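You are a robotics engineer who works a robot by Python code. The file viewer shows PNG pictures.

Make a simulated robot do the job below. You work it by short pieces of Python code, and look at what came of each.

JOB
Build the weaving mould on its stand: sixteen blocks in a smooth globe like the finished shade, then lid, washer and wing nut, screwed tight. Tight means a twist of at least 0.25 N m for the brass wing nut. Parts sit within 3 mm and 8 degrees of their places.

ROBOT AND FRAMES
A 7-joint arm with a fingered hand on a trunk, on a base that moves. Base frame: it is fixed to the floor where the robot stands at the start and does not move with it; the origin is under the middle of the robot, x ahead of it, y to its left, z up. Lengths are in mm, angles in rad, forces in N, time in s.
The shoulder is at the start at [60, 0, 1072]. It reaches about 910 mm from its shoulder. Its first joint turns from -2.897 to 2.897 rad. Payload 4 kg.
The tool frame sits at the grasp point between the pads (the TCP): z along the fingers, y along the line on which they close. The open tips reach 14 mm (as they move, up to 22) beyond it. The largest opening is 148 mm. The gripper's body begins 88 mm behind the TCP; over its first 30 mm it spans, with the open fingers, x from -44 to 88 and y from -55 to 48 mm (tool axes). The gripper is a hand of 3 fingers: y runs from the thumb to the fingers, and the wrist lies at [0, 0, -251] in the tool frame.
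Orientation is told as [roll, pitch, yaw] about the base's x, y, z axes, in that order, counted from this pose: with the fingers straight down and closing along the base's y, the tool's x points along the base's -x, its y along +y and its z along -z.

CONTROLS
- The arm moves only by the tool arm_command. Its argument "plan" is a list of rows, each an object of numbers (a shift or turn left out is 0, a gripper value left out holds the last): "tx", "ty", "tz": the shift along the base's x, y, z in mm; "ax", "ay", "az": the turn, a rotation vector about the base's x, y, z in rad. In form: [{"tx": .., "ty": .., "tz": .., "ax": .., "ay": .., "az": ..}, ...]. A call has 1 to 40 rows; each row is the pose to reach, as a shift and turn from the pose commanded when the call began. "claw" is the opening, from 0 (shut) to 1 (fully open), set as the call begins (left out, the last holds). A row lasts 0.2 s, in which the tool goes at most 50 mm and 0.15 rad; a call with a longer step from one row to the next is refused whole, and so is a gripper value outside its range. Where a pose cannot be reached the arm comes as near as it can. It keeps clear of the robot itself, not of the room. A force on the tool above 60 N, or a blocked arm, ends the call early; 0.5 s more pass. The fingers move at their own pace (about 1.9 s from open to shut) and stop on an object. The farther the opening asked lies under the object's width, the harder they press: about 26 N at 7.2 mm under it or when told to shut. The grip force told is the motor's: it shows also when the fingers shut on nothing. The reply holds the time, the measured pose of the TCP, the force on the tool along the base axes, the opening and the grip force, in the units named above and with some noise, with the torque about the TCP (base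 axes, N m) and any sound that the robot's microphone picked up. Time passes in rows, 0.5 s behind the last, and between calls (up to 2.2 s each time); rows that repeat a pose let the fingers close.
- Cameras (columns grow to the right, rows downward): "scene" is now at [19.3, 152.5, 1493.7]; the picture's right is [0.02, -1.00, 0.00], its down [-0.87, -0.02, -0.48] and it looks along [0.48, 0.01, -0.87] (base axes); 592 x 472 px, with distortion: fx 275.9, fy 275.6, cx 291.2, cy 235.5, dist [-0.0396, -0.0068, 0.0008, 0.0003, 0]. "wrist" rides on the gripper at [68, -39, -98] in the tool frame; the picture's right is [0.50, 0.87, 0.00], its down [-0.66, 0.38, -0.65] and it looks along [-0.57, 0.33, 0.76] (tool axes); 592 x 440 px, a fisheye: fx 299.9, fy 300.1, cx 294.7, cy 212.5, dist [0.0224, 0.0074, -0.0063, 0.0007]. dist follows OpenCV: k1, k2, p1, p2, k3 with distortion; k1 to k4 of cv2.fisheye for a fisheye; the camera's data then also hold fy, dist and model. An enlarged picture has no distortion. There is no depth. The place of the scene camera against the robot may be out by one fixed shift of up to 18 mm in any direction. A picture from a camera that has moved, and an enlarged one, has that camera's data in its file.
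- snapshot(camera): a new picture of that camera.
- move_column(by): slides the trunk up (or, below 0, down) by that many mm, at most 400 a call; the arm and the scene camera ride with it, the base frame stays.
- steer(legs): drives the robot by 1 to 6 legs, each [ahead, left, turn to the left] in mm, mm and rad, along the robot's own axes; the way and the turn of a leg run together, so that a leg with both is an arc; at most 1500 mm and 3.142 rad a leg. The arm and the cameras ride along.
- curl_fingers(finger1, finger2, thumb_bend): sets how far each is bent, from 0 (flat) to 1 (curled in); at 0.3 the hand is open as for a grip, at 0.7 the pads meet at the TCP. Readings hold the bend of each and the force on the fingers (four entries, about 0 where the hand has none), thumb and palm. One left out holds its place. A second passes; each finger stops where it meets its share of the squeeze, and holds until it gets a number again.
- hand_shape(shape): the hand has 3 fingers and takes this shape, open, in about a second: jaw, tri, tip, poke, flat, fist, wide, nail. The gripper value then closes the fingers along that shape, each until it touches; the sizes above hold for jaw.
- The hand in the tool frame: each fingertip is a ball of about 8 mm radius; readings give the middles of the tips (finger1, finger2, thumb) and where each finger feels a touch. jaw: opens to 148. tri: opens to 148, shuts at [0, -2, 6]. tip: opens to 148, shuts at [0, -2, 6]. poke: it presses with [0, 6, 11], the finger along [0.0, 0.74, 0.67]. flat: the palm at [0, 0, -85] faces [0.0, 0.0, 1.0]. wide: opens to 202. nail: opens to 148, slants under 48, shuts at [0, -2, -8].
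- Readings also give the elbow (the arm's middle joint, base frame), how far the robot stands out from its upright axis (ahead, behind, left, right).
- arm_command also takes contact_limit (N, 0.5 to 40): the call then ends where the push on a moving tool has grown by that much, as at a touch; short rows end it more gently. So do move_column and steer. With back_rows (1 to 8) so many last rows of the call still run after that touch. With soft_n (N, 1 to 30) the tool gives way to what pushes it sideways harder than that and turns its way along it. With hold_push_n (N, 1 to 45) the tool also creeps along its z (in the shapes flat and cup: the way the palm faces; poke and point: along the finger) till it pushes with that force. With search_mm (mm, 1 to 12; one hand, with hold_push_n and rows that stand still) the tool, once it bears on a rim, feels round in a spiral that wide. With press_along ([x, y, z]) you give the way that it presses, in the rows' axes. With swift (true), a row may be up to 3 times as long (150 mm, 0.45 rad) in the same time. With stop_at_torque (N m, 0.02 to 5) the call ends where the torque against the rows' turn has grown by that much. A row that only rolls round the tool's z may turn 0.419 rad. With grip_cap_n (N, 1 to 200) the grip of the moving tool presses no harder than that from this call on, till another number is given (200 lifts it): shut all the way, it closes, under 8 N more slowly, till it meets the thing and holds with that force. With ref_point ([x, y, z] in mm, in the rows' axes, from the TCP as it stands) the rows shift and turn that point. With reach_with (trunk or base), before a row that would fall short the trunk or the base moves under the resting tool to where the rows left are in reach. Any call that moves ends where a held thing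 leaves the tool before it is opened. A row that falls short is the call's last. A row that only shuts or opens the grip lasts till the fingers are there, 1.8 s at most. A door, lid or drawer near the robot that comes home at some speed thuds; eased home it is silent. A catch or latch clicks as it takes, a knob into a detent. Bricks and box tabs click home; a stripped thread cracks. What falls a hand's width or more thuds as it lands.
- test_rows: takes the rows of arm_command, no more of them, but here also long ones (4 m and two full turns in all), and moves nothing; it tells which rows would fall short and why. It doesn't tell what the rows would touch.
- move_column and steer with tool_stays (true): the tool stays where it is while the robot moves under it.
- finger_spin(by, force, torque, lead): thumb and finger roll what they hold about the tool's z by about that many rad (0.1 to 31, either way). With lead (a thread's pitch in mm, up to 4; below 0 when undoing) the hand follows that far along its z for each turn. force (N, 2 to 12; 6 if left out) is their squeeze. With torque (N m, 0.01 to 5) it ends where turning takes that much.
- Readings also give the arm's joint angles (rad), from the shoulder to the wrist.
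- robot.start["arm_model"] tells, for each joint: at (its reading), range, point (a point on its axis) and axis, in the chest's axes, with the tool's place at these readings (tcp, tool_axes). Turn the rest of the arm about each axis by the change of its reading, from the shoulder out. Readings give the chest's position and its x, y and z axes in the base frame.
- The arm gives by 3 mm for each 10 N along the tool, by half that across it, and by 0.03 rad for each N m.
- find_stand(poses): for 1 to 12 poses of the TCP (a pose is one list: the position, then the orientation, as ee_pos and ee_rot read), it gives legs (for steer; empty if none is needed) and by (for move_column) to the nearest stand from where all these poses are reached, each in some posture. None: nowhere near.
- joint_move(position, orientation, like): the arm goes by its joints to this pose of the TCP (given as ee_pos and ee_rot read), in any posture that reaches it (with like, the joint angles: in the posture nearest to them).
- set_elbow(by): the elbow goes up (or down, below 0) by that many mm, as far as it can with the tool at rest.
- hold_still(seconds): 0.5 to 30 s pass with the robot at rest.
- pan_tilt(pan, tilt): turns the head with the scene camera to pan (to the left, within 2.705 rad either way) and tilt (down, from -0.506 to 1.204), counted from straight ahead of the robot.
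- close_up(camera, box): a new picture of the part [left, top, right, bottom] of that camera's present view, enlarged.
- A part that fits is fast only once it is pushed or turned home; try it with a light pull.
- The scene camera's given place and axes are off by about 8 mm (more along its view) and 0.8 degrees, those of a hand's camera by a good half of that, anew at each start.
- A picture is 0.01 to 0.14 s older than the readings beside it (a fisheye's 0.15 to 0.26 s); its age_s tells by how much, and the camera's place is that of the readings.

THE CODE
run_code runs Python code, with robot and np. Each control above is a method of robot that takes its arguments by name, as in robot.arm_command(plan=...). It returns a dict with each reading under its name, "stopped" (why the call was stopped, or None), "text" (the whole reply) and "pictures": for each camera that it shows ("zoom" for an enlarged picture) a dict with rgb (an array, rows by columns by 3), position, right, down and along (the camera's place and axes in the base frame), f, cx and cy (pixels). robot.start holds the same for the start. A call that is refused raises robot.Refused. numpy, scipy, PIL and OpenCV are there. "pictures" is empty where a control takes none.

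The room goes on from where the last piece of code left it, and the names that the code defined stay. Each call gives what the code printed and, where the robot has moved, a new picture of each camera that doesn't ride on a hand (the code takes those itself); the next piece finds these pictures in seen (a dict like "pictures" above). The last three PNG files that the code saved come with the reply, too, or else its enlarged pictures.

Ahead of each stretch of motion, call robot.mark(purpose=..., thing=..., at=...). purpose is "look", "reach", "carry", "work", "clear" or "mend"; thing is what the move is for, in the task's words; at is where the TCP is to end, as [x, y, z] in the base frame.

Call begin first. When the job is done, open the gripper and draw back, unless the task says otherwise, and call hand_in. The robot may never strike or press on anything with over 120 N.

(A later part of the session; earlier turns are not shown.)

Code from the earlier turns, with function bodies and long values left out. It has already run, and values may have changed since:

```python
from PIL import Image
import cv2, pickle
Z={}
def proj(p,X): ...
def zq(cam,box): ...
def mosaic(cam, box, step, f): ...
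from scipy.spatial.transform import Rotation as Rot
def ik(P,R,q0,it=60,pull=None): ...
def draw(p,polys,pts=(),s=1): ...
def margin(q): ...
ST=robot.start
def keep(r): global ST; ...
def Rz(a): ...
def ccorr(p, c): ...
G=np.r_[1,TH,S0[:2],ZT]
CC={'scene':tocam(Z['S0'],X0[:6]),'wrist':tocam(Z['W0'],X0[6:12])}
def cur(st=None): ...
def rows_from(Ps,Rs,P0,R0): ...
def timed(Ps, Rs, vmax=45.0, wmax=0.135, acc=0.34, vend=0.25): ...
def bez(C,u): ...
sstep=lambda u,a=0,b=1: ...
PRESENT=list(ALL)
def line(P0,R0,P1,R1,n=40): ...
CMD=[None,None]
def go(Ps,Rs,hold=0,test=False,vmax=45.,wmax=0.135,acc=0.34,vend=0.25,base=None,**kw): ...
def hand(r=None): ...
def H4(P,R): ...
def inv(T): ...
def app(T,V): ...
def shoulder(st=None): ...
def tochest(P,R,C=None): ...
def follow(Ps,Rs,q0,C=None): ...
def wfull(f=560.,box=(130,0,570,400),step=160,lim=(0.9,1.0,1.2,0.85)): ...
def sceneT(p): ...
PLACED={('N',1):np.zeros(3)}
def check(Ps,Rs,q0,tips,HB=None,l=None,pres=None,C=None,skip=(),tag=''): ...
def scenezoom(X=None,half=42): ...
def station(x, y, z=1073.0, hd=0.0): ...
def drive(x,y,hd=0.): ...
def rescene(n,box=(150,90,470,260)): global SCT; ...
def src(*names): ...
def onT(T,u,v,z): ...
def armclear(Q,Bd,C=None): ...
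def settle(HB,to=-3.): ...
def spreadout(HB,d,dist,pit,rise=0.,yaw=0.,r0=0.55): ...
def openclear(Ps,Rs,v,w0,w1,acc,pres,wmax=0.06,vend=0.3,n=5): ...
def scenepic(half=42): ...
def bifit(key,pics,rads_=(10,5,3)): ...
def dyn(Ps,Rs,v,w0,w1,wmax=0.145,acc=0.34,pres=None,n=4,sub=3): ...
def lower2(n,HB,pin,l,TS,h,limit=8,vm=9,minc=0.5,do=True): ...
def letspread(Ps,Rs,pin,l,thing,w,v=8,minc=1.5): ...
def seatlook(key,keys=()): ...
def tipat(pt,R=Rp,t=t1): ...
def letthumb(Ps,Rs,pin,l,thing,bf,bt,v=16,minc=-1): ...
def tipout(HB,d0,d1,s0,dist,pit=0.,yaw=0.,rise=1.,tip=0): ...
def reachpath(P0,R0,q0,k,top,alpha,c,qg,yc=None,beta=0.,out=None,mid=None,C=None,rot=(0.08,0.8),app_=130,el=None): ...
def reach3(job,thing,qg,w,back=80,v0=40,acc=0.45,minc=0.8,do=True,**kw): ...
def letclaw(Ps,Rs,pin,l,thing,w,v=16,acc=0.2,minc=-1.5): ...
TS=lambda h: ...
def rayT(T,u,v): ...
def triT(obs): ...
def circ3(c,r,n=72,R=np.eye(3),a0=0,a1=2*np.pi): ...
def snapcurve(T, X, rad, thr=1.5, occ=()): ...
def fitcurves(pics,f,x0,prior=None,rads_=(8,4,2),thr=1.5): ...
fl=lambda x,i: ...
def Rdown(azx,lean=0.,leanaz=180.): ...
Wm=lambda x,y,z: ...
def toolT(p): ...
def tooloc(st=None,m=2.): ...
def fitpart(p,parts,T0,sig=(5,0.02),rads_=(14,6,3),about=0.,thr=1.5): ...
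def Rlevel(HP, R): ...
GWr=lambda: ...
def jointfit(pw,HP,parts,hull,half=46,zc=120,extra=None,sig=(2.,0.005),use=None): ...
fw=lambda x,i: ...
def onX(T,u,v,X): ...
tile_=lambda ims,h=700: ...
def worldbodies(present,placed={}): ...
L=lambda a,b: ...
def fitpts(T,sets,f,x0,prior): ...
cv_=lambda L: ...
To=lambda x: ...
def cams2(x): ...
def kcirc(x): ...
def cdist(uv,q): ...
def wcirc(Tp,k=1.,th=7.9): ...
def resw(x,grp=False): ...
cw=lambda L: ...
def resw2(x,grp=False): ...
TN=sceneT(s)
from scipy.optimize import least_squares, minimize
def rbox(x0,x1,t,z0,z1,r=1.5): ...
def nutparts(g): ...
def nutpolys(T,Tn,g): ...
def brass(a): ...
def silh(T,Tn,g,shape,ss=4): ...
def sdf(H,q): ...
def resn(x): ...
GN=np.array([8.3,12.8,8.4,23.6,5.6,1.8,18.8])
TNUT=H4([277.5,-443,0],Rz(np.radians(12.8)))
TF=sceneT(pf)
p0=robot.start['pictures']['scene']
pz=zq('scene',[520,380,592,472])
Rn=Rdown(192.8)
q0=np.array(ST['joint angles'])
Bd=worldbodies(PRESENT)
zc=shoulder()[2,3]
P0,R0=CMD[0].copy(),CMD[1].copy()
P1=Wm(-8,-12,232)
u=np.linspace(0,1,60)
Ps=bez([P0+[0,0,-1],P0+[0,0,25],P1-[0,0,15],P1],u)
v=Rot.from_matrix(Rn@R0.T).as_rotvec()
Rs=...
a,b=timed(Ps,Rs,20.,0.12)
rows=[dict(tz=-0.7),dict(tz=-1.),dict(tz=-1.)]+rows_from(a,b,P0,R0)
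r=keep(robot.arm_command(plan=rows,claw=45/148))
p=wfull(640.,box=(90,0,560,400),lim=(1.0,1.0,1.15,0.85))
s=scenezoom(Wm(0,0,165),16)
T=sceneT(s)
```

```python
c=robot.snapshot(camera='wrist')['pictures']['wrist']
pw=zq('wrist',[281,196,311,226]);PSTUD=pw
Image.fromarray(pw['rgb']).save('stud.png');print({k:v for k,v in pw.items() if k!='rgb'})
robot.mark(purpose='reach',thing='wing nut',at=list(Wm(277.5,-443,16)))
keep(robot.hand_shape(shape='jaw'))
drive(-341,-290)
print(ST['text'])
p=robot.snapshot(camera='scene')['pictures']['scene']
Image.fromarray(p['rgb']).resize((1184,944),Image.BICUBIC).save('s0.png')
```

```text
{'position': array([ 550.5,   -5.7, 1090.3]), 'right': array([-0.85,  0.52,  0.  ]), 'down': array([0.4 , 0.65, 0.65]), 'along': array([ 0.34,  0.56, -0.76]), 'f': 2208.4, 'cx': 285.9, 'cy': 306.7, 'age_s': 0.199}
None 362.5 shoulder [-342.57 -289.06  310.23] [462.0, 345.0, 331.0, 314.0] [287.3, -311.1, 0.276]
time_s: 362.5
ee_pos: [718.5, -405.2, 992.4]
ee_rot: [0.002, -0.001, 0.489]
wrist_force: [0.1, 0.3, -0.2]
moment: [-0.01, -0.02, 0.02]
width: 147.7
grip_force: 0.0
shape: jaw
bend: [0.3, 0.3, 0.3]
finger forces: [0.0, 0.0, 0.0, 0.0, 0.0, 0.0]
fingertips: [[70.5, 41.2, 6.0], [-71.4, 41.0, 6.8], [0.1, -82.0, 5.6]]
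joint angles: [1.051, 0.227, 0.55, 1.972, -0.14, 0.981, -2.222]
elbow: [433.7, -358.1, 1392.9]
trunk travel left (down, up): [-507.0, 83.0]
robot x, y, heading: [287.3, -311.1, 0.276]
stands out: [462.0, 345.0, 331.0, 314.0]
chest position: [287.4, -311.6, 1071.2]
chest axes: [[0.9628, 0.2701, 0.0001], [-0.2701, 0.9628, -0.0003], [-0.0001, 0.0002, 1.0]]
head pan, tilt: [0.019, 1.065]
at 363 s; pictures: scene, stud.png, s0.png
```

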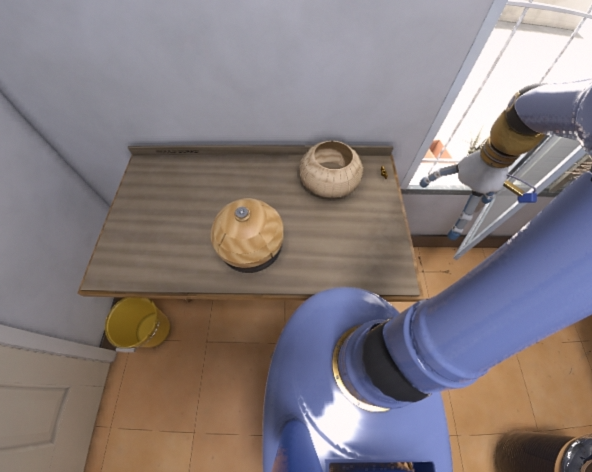

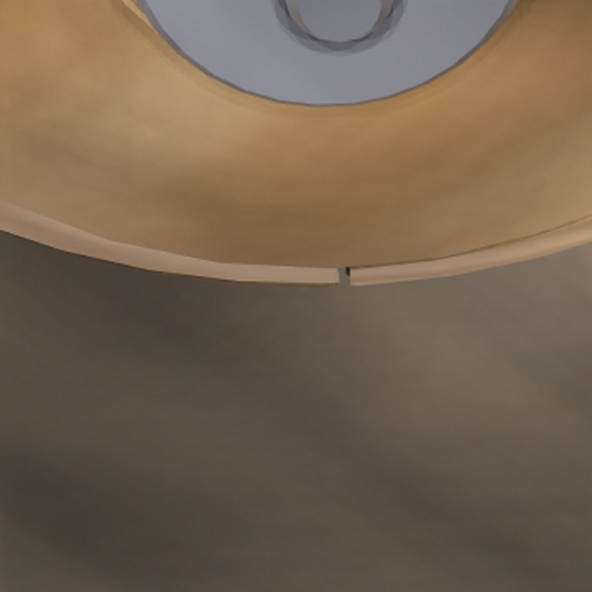

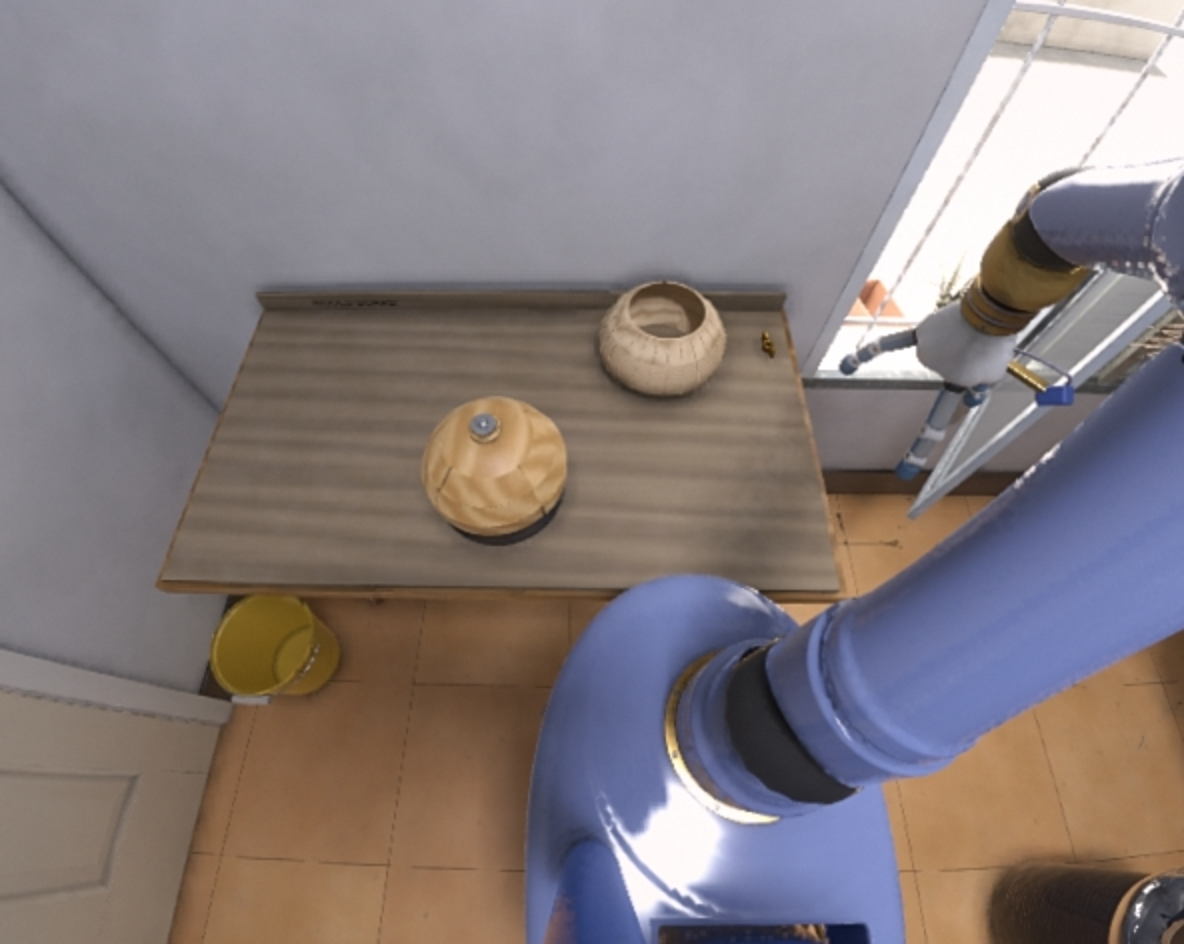

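```python
rescene('S7',(150,120,430,310))
pc=zq('scene',[400,110,580,270]);TC=sceneT(pc)
Image.fromarray(pc['rgb']).save('c.png')
sn=scenezoom(Wm(277,-443,10),10);TN7=sceneT(sn)
Image.fromarray(draw(sn,nutpolys(TN7,TNUT,GN),s=2)).save('n.png')
print((cur()[0]-G[2:5])@Rz(G[1]))
```

```text
S7 (np.float64(0.42163013199496013), 222) moved [ 3.18 -2.69 -5.31]
[ -12.97 -495.93  231.42]
at 363 s; pictures: s.png, c.png, n.png
```

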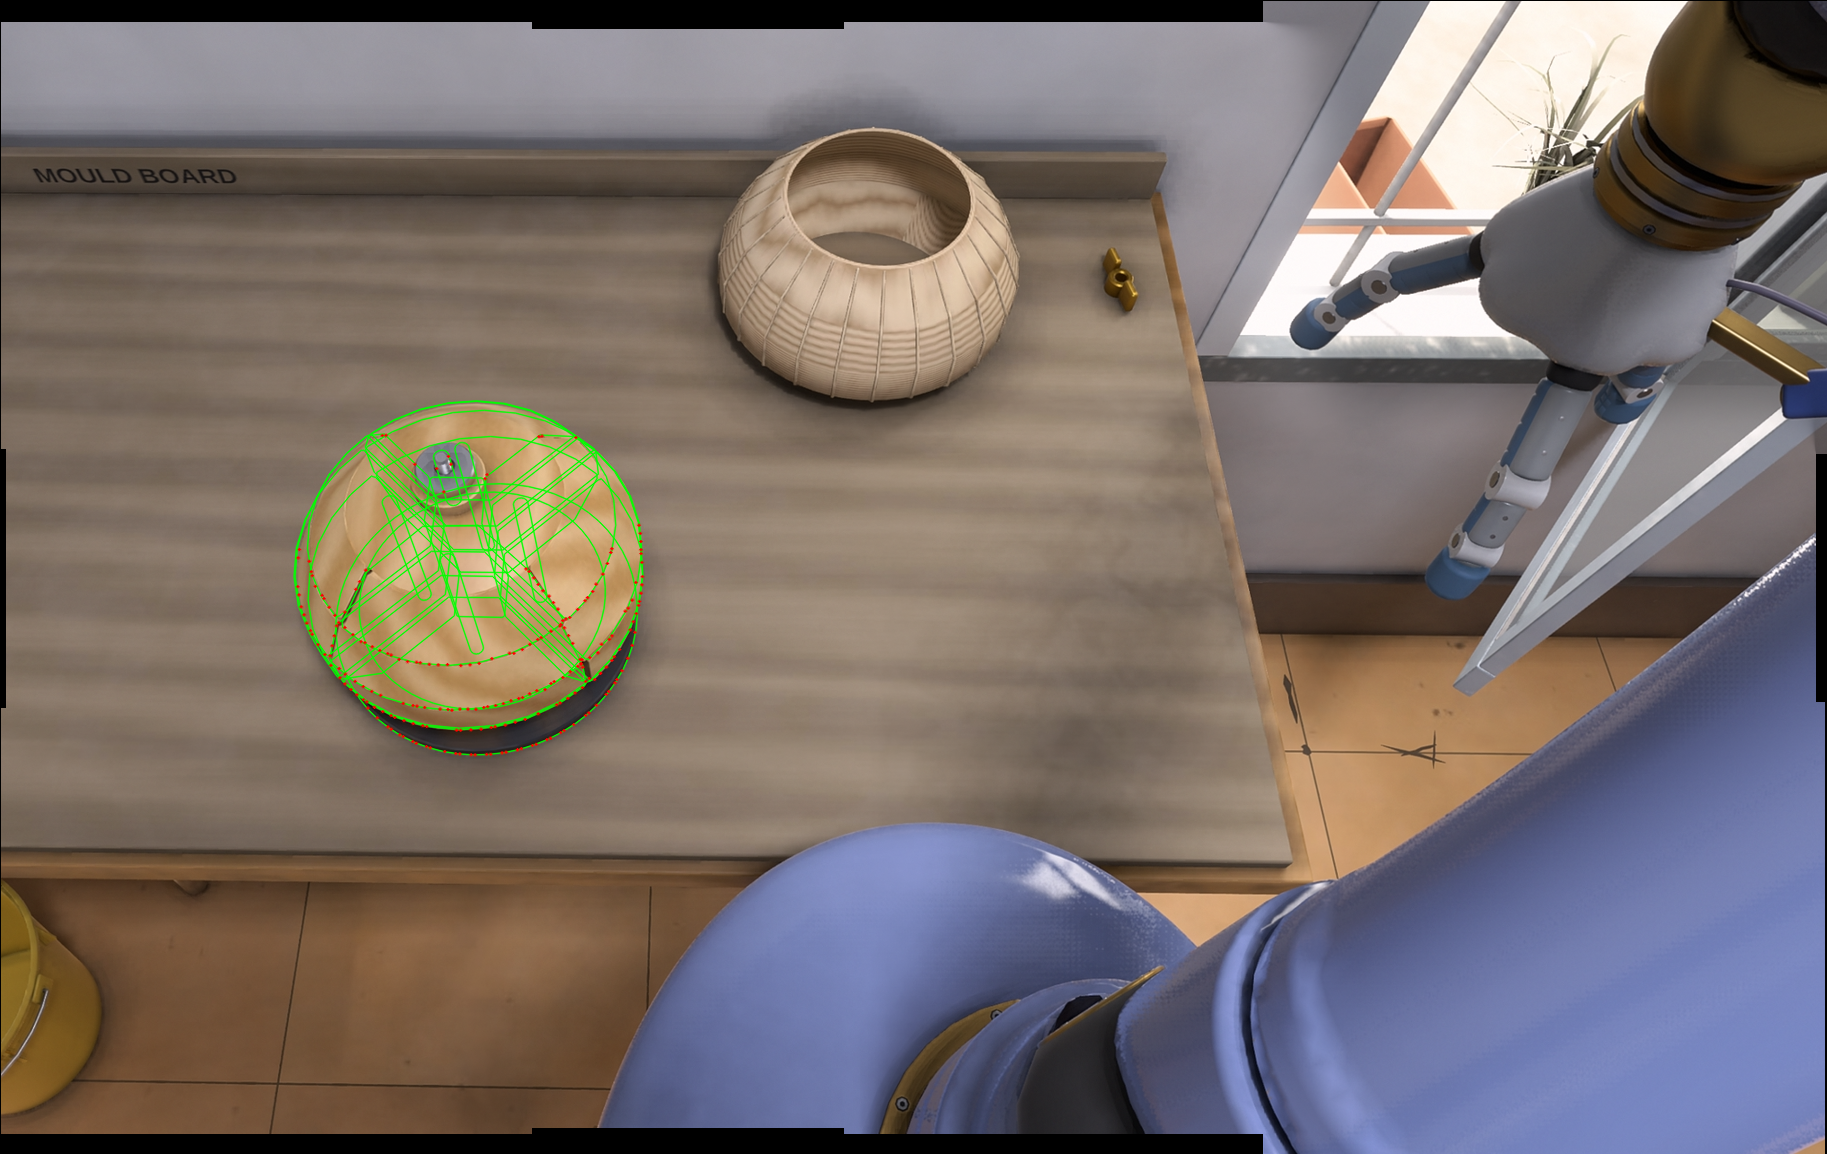

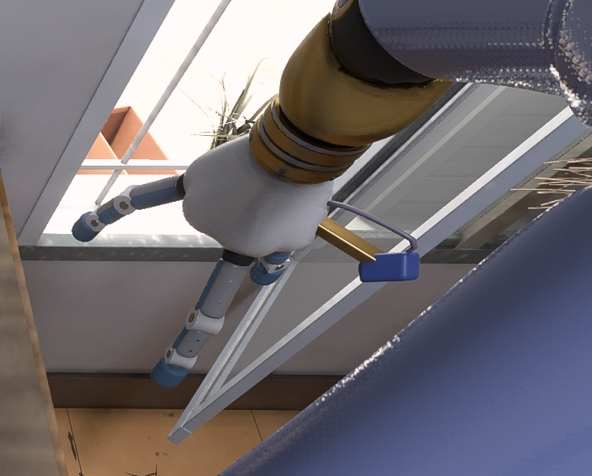

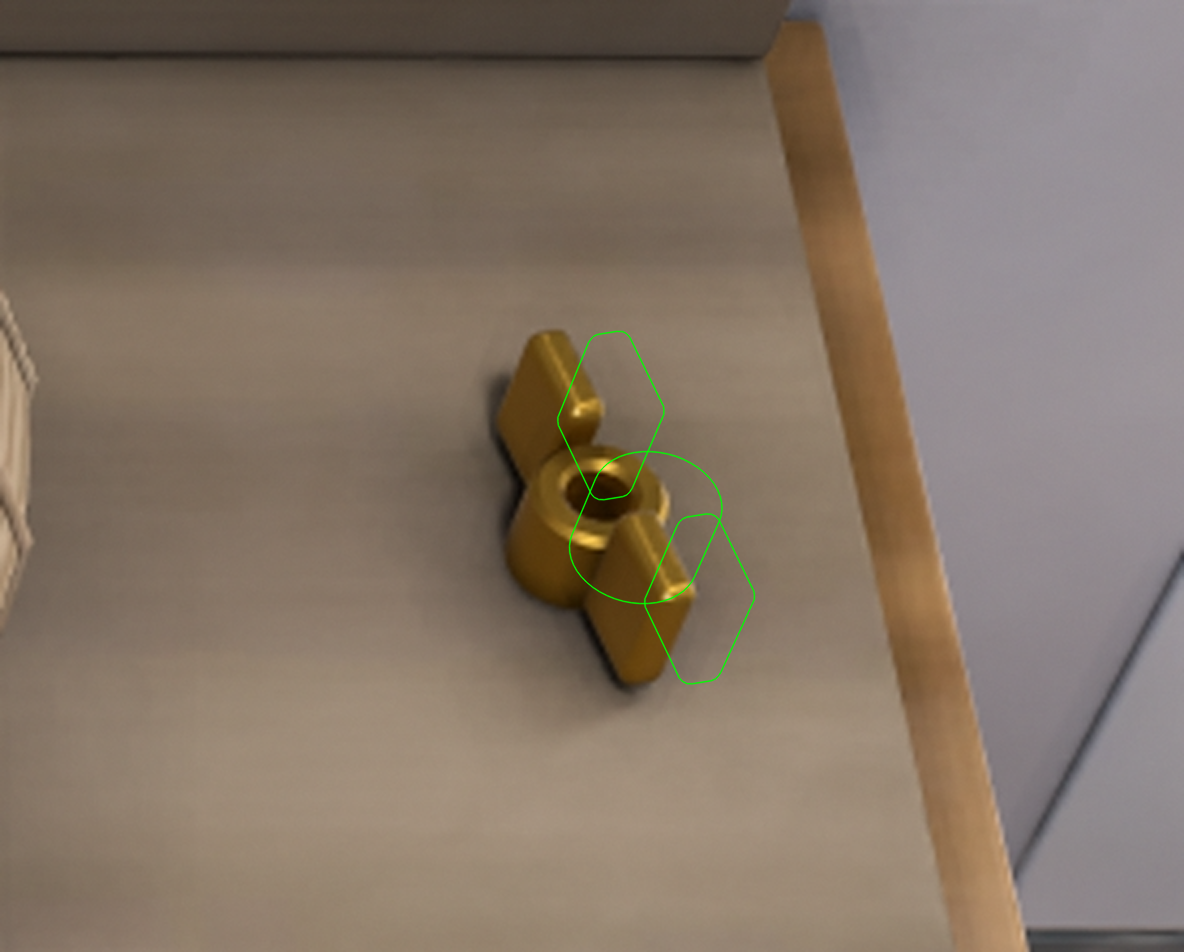

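```python
o,d=rayT(TC,100,247);X=o+d*(384-o[0])/d[0];print('sill',X)
for z in (X[2],X[2]+30): print(z,[onT(TC,u,v,z).round(0) for u,v in [(170,438),(262,288)]])
sg=scenezoom(Wm(0,0,80),42);Tg=sceneT(sg)
pg=mosaic('scene',(205,192,292,278),40,3600.)
Image.fromarray(pg['rgb']).save('g.png');print(pg['rgb'].shape)
print({k:(np.round(np.degrees(Rot.from_matrix(v[:3,:3]).as_rotvec()),1),v[:3,3].round(1)) if hasattr(v,'shape') and v.shape==(4,4) else v for k,v in PLACED.items()} if isinstance(PLACED,dict) else PLACED)
```

```text
sill [ 384.   -710.31 -208.74]
-208.74275676880586 [array([  60., -733., -209.]), array([ 311., -936., -209.])]
-178.74275676880586 [array([  46., -714., -179.]), array([ 289., -910., -179.])]
(1497, 1429, 3)
{('N', 1): array([-0.35, -0.02,  0.01]), ('N', 2): array([0.51, 0.08, 0.  ]), ('N', 3): array([ 0.57, -0.46,  0.01]), ('N', 4): array([0.7 , 0.56, 0.04]), ('R', 1): array([0.  , 0.  , 0.01]), ('R', 2): array([ 0.02, -0.08,  0.02]), ('R', 3): array([0.4 , 0.  , 0.02]), ('R', 4): array([0.58, 0.94, 0.02]), ('F', 1): array([0.  , 0.2 , 0.01]), ('F', 2): array([0.  , 0.2 , 0.01]), ('F', 3): array([0.  , 0.2 , 0.01]), ('F', 4): array([ 0.31, -0.33,  0.01]), ('L', 1): array([0.11, 0.35, 0.01]), ('L', 2): array([ 0.87,  0.44, -0.  ]), ('L', 3): array([ 0.35, -0.04,  0.  ]), ('L', 4): array([ 0.11, -0.07,  0.01])}
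at 363 s; pictures: g.png
```

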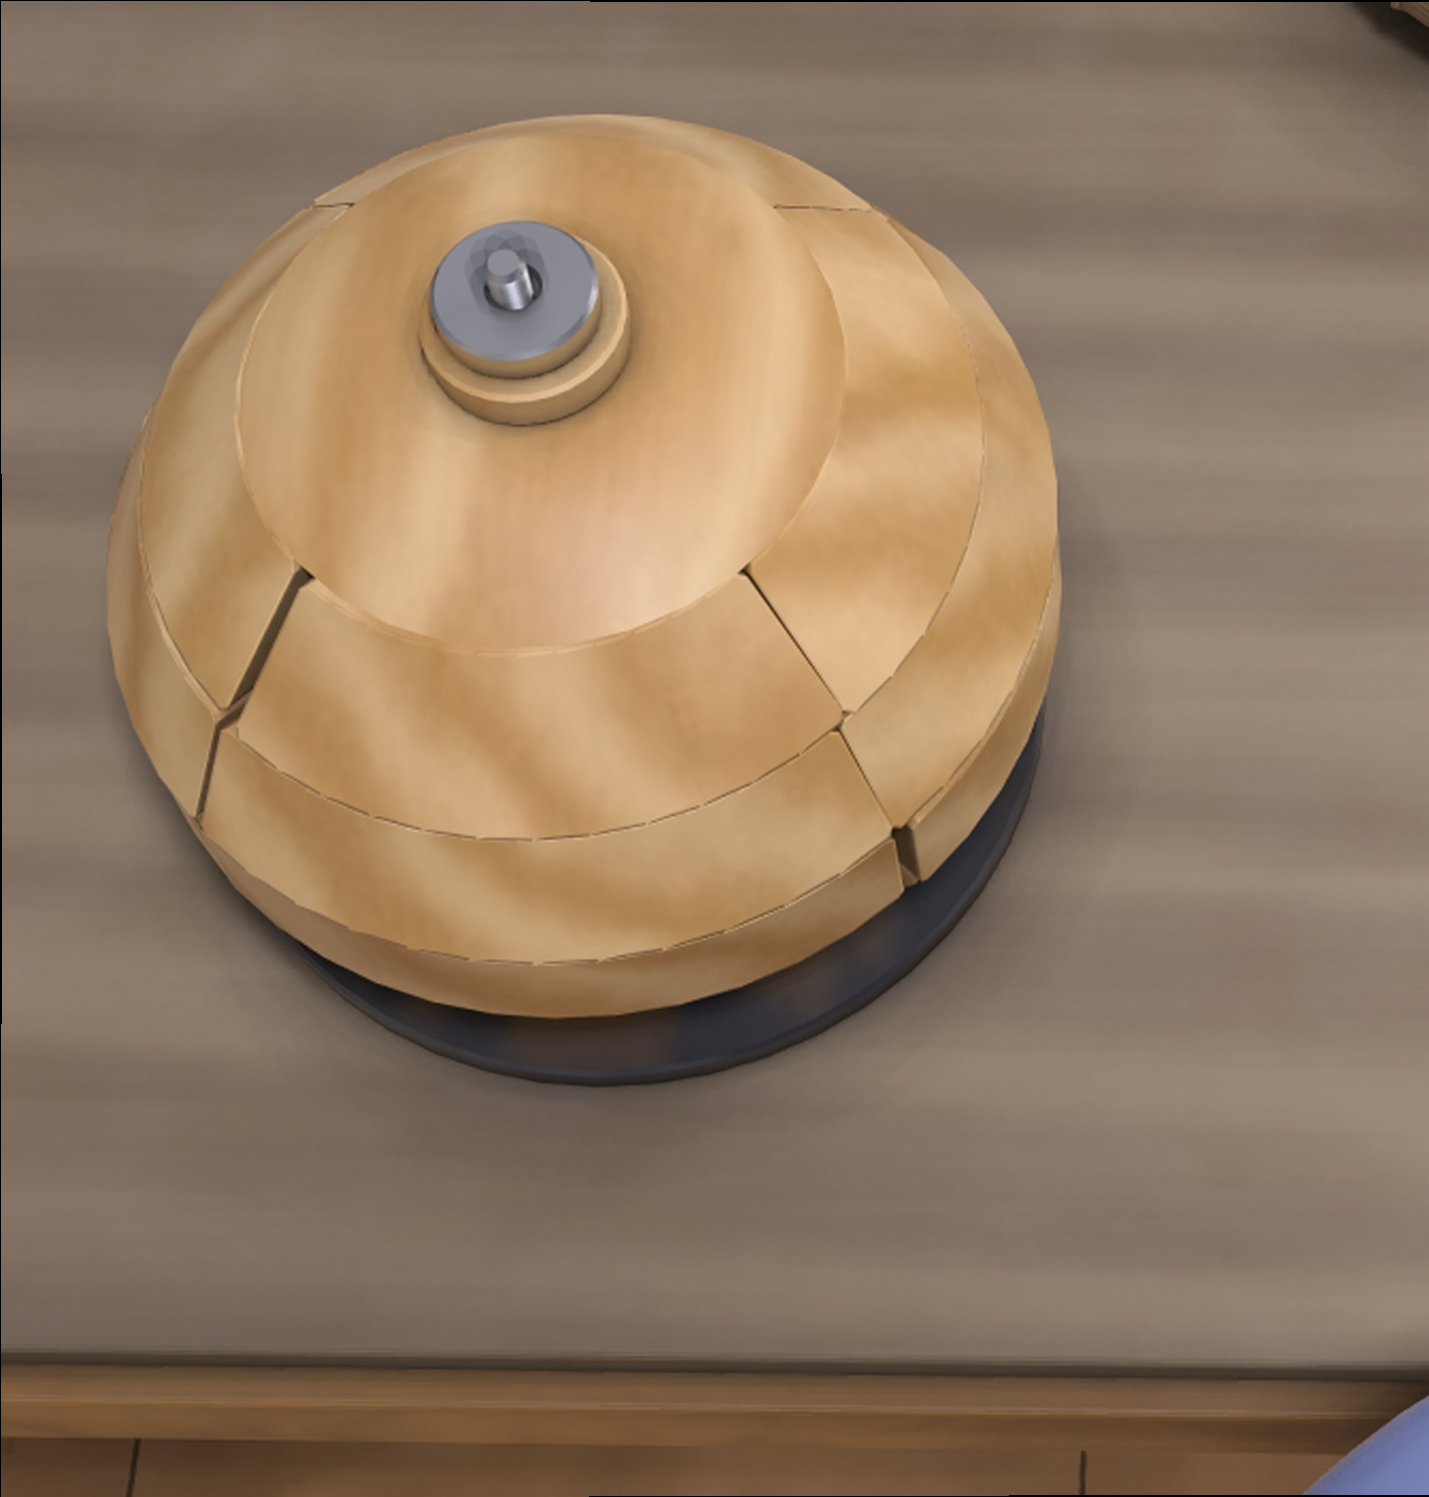

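```python
def tabT(p,cam='scene'):
    c=ccorr(p,CC[cam]);T=dict(c);Ri=Rz(G[1]).T
    T['position']=Ri@(c['position']-G[2:5])/G[0]
    for k in('right','down','along'):T[k]=Ri@c[k]
    return T
def contour(p,th=0.42,box=None):
    m=cv2.GaussianBlur(brass(p['rgb']).astype(np.float32),(0,0),0.8);mask=(m>th).astype(np.uint8)
    if box is not None:
        k=np.zeros_like(mask);k[box[1]:box[3],box[0]:box[2]]=1;mask*=k
    cs,_=cv2.findContours(mask,cv2.RETR_EXTERNAL,cv2.CHAIN_APPROX_NONE);return max(cs,key=len)[:,0].astype(float)
TR7=tabT(sn);c7=contour(sn,0.45,(230,140,380,360))
def resn2(x):
    o=[]
    for T,cc,pos,hc in((TN,c6,x[:3],[333,227]),(TR7,c7,x[3:6],[300.5,247.5])):
        Tn=H4([pos[0],pos[1],0],Rz(pos[2]));Hs=nutpolys(T,Tn,x[6:])
        o+=[np.min([sdf(H,cc[::4]) for H in Hs],0)+0.0,2*(proj(T,app(Tn,np.array([[0,0,x[7]]]))/G[0])[0]-hc)]
    return np.concatenate(o)
c6=contour(dict(rgb=TN['rgb']),0.45,(225,120,430,350))
x0=np.r_[277.5,-443,0.22,277,-436,0.22,GN]
o=least_squares(resn2,x0,loss='soft_l1',diff_step=1e-4,x_scale=[1,1,.02,1,1,.02]+[1]*7);xn=o.x;print(xn,np.degrees(xn[[2,5]]),np.sqrt(np.mean(o.fun**2)))
GN=xn[6:].copy();TNUT=H4([xn[3],xn[4],0],Rz(xn[5]))
Image.fromarray(draw(sn,nutpolys(TR7,TNUT,GN),s=2)).save('n.png')
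P0,R0=CMD
Rn=Rdown(180+np.degrees(xn[5]));P1=Wm(xn[3]-4,xn[4],62)
u=np.linspace(0,1,80);Ps=bez([P0,P0*0.45+P1*0.55+[0,0,50],P1+[0,0,70],P1],u);Rs=line(P0,R0,P1,Rn,80)[1]
check(Ps,Rs,np.array(ST['joint angles']),40.)
print(dyn(Ps,Rs,45,148,62))
```

```text
[ 276.67 -441.98    0.22  273.8  -439.81    0.22    8.18   14.72    8.47   23.55    5.03    2.74   19.65] [12.78 12.66] 1.1776620102167694
 rows 10 ik 0.0 margin 0.59 q [ 0.41  1.18  0.44  0.86 -0.44  1.17 -1.85] arm [('wall', 66), ('shade', 191), ('trunk', 309)]
     [('table', (48.0, 'h15', 0.99)), ('shade', (53.4, 'h27', 0.99)), ('rail', (55.7, 'h30', 0.99)), ('wall', (58.1, 'h21', 0.99)), ('R3s', (359.8, 'h10', 0.49))]
[('table', (48.1, 'h15', 2.0)), ('shade', (53.7, 'h27', 2.0)), ('rail', (56.3, 'h30', 2.0)), ('wall', (58.4, 'h21', 2.0))]
at 363 s; pictures: n.png
```

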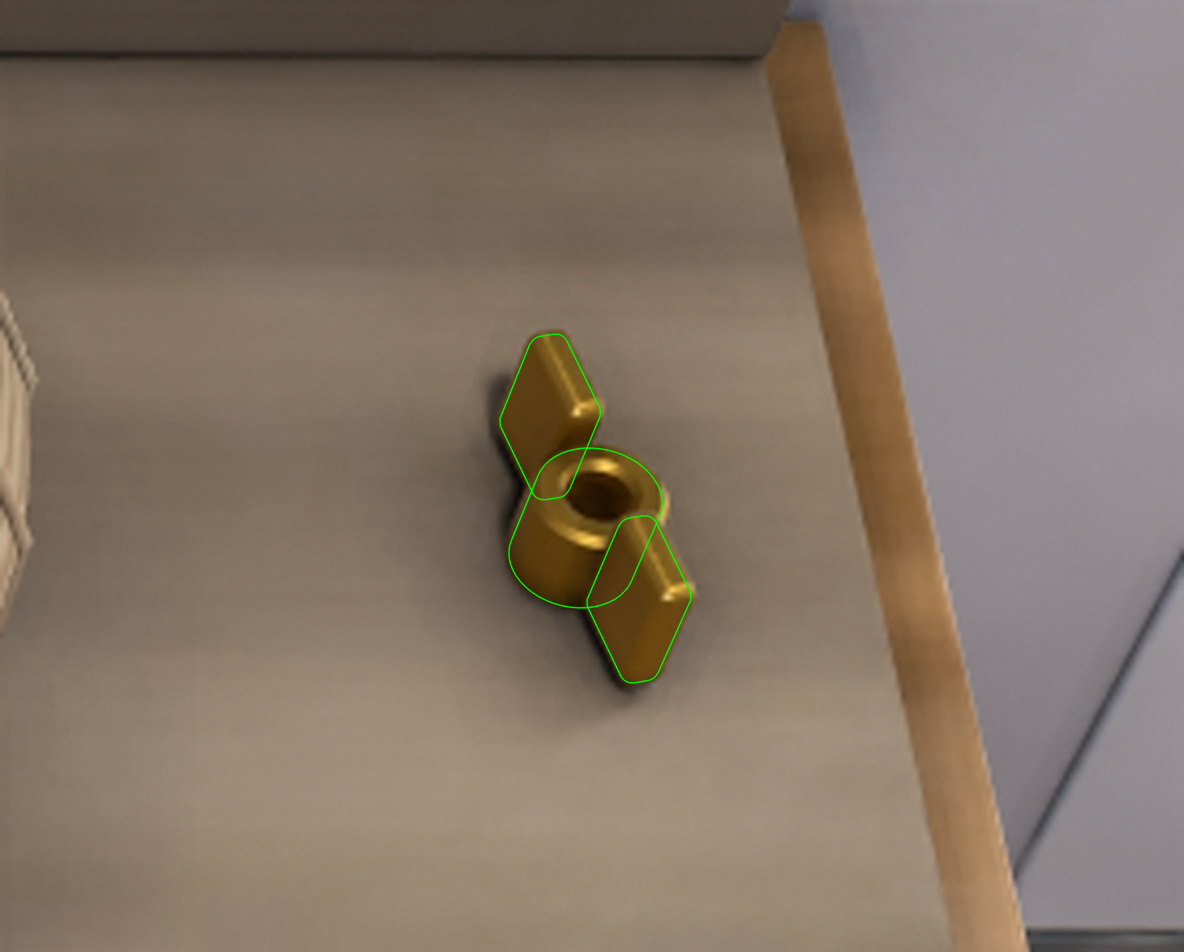

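```python
P1=Wm(xn[3],xn[4],52)
Ps=bez([P0,P0*0.45+P1*0.55+[0,0,50],P1+[0,0,70],P1],u);Rs=line(P0,R0,P1,Rn,80)[1]
robot.mark(purpose='reach',thing='wing nut',at=list(Wm(xn[3],xn[4],16)))
go(Ps,Rs,hold=1,claw=60/148,grip_cap_n=200)
hand()
p=wfull(640.,box=(90,0,560,400),lim=(1.0,1.0,1.15,0.85));PW=p
Tw=toolT(p)
Tt=inv(GWr())@H4(*cur());Hn=inv(Tt)@TNUT
Image.fromarray(draw(p,nutpolys(Tw,Hn,GN))).save('w.png');print(Hn)
```

```text
rows 12 stopped None t 365.3 err [-0.03 -0.84 -0.48] [0.07 0.23 0.26] F [0.8, 0.4, -0.8] M [-0.02, 0.05, 0.05] q [0.401, 1.215, 0.417, 0.824, -0.422, 1.173, -1.871] {}
{'width': 60.2, 'grip_force': 0.1, 'bend': [0.54, 0.54, 0.54], 'finger forces': [0.0, 0.0, 0.0, 0.0, 0.0, 0.0], 'fingertips': [[33.3, 19.5, 5.9], [-31.9, 18.0, 5.8], [0.0, -37.8, 6.5]]}
[[-1.   -0.    0.   -0.58]
 [-0.    1.    0.    0.57]
 [-0.    0.   -1.   51.52]
 [ 0.    0.    0.    1.  ]]
at 365 s; pictures: scene, w.png
```

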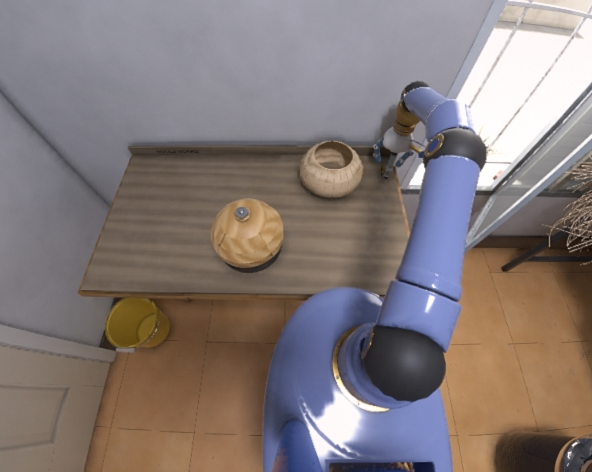

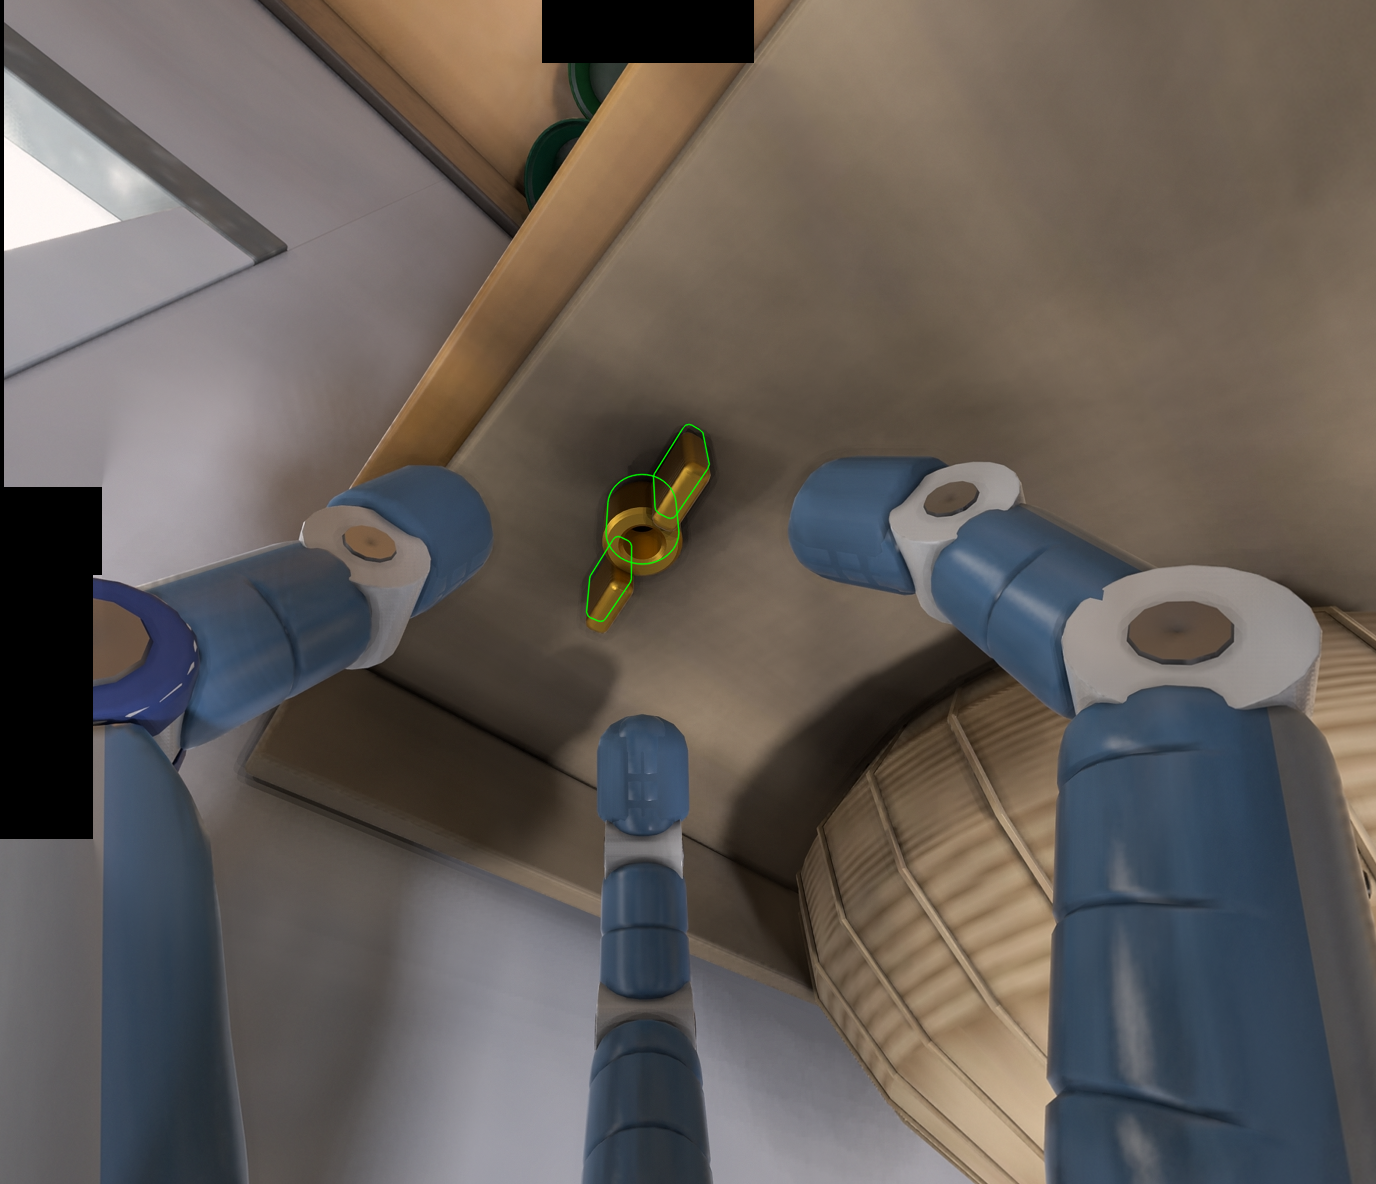

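```python
pz=mosaic('wrist',(258,132,332,228),60,2600.);PZ=pz;Tz=toolT(pz)
a=pz['rgb'];print(a.shape)
Image.fromarray(np.clip((a/255.)**0.6*255,0,255).astype(np.uint8)).save('z.png')
Image.fromarray((np.clip(brass(a),0,1)*255).astype(np.uint8)).save('m.png')
```

```text
(1392, 1128, 3)
at 365 s; pictures: z.png, m.png
```

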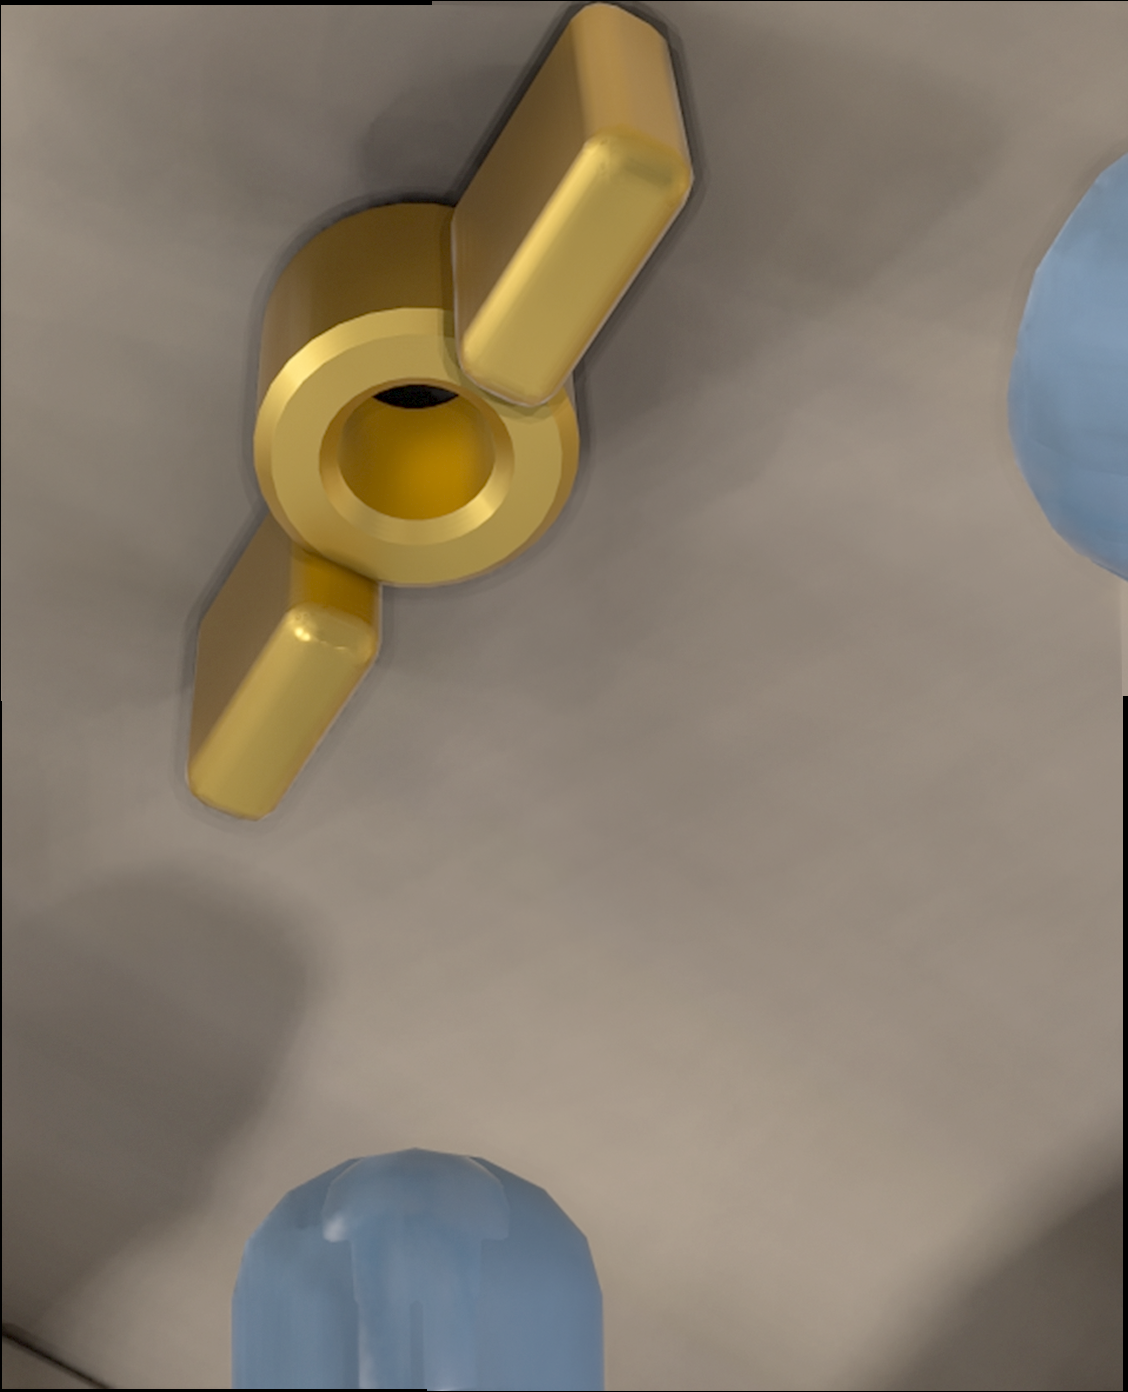

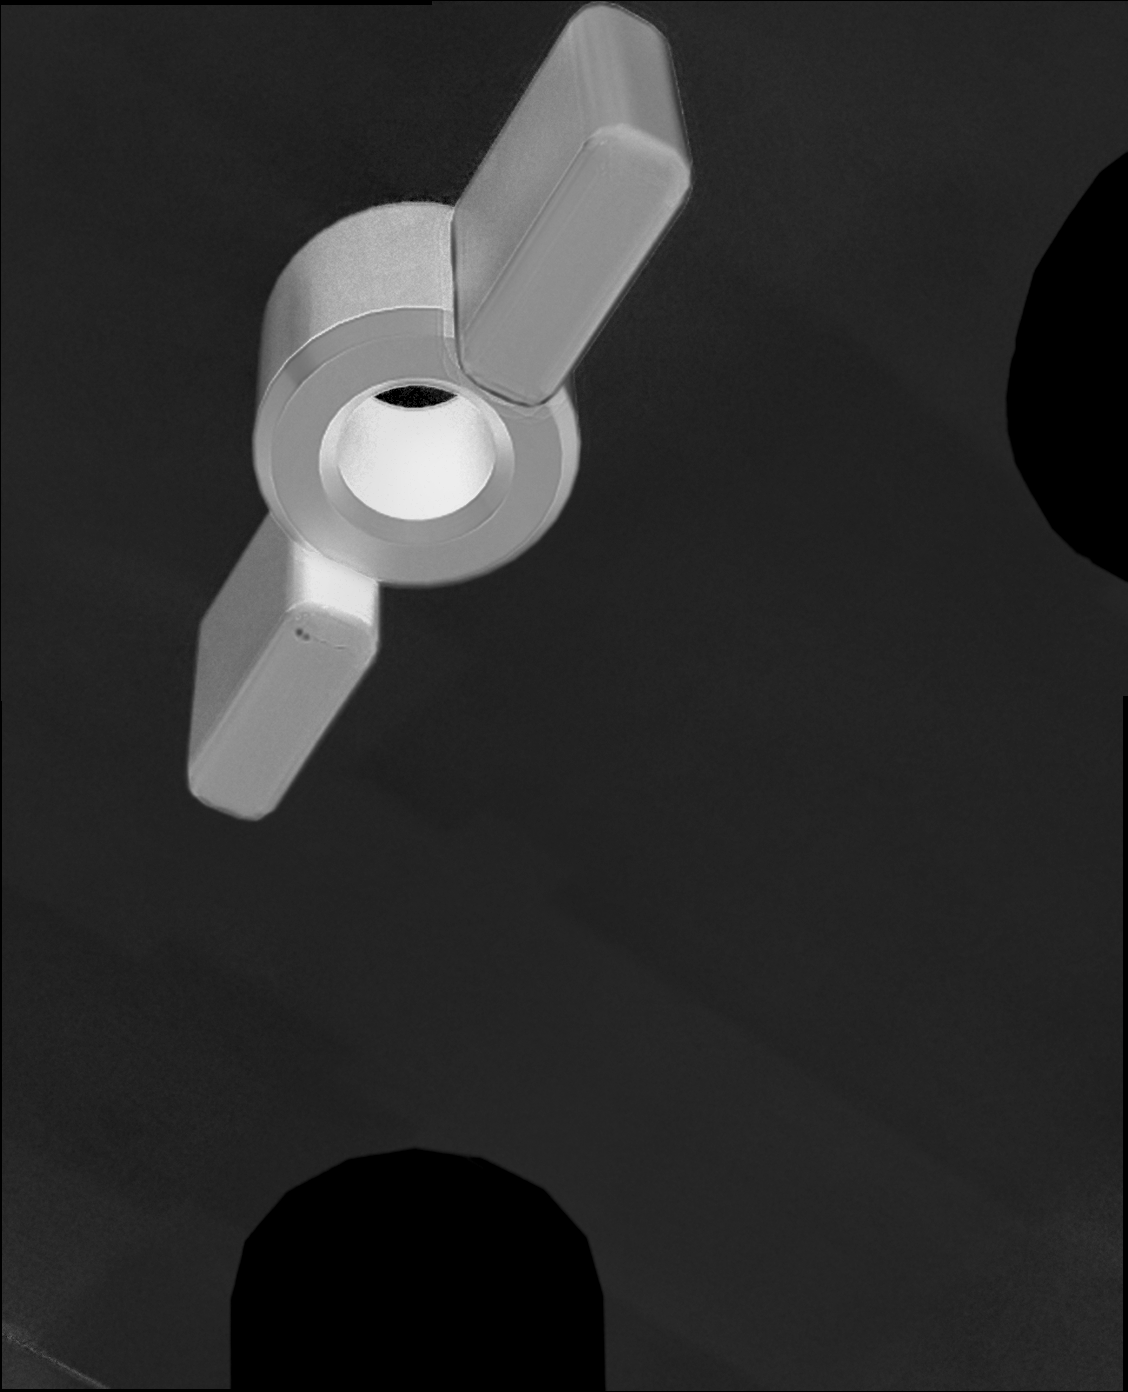

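```python
cz=contour(pz,0.33,(150,0,750,860));cz=cz[cz[:,1]>6]
ring1=np.array([[254,442],[268,385],[330,328],[412,307],[580,440]],float) # lower edge of top chamfer
bore=np.array([[338,452],[417,385],[496,452],[417,520],[360,500],[474,500]],float)
boreb=np.array([[375,397],[416,408],[457,397]],float)
topin=np.array([[318,462],[417,379],[515,462],[417,545]],float)
wtop=np.array([[462,368],[490,392],[535,404],[298,607],[340,607]],float)
def Hof(x): return H4(x[:3],Rot.from_rotvec([x[4],x[5],0]).as_matrix()@Rz(x[3])@np.diag([-1.,1,-1]))
def nutparts(g):
    rh,hh,x0,x1,t,z0,z1=g[:7]
    hub=np.vstack([circ3([0,0,0],rh-1,48),circ3([0,0,1],rh,48),circ3([0,0,hh-1.],rh,48),circ3([0,0,hh],rh-1.,48)])
    return [hub,rbox(x0,x1,t,z0,z1,1.3),rbox(-x1,-x0,t,z0,z1,1.3)]
def resz(y):
    x=np.r_[y[0],y[1],51.5,y[2],0,0];g=y[3:10];rb=y[10];H=Hof(x);Hs=nutpolys(Tz,H,g)
    pr=lambda X:proj(Tz,app(H,X)/G[0])
    return np.r_[np.min([sdf(Q,cz[::12]) for Q in Hs],0),2*cdist(pr(circ3([0,0,g[1]-1],g[0],90)),ring1),2*cdist(pr(circ3([0,0,g[1]-1],rb,90)),bore),cdist(pr(circ3([0,0,1],rb,90)),boreb),cdist(pr(circ3([0,0,g[1]],rb+1,90)),topin),sdf(Hs[2],wtop[:3])]
o=least_squares(resz,np.r_[-2,1,0.01,GN,4.2],loss='soft_l1',diff_step=None,x_scale=[1,1,.02]+[1]*8,jac='3-point');y=o.x;print(y,np.degrees(y[2]),np.sqrt(np.mean(o.fun**2)))
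def nj(f,x,h):
    return np.array([(f(x+d)-f(x-d))/(2*d.sum()) for d in np.diag(h)]).T
o=least_squares(resz,y,loss='soft_l1',jac=lambda x:nj(resz,x,np.r_[.02,.02,.001,[.02]*8]),x_scale=[1,1,.02]+[1]*8);y=o.x;print(y,np.degrees(y[2]),np.sqrt(np.mean(o.fun**2)))
H=Hof(np.r_[y[0],y[1],51.5,y[2],0,0]);g=y[3:10]
Image.fromarray(draw(pz,nutpolys(Tz,H,g)+[proj(Tz,app(H,X)/G[0]) for X in(circ3([0,0,g[1]-1],y[10],60),circ3([0,0,1],y[10],60),circ3([0,0,g[1]-1],g[0],60))])[:900]).save('z.png')
```

```text
[-2.82  1.91 -0.01  9.08 14.28  8.44 23.95  5.52  1.7  20.2   4.48] -0.497356262183194 1.5855818939320996
[-2.82  1.91 -0.01  9.08 14.28  8.44 23.95  5.52  1.69 20.2   4.48] -0.4953017865781004 1.585606484011789
at 365 s; pictures: z.png
```

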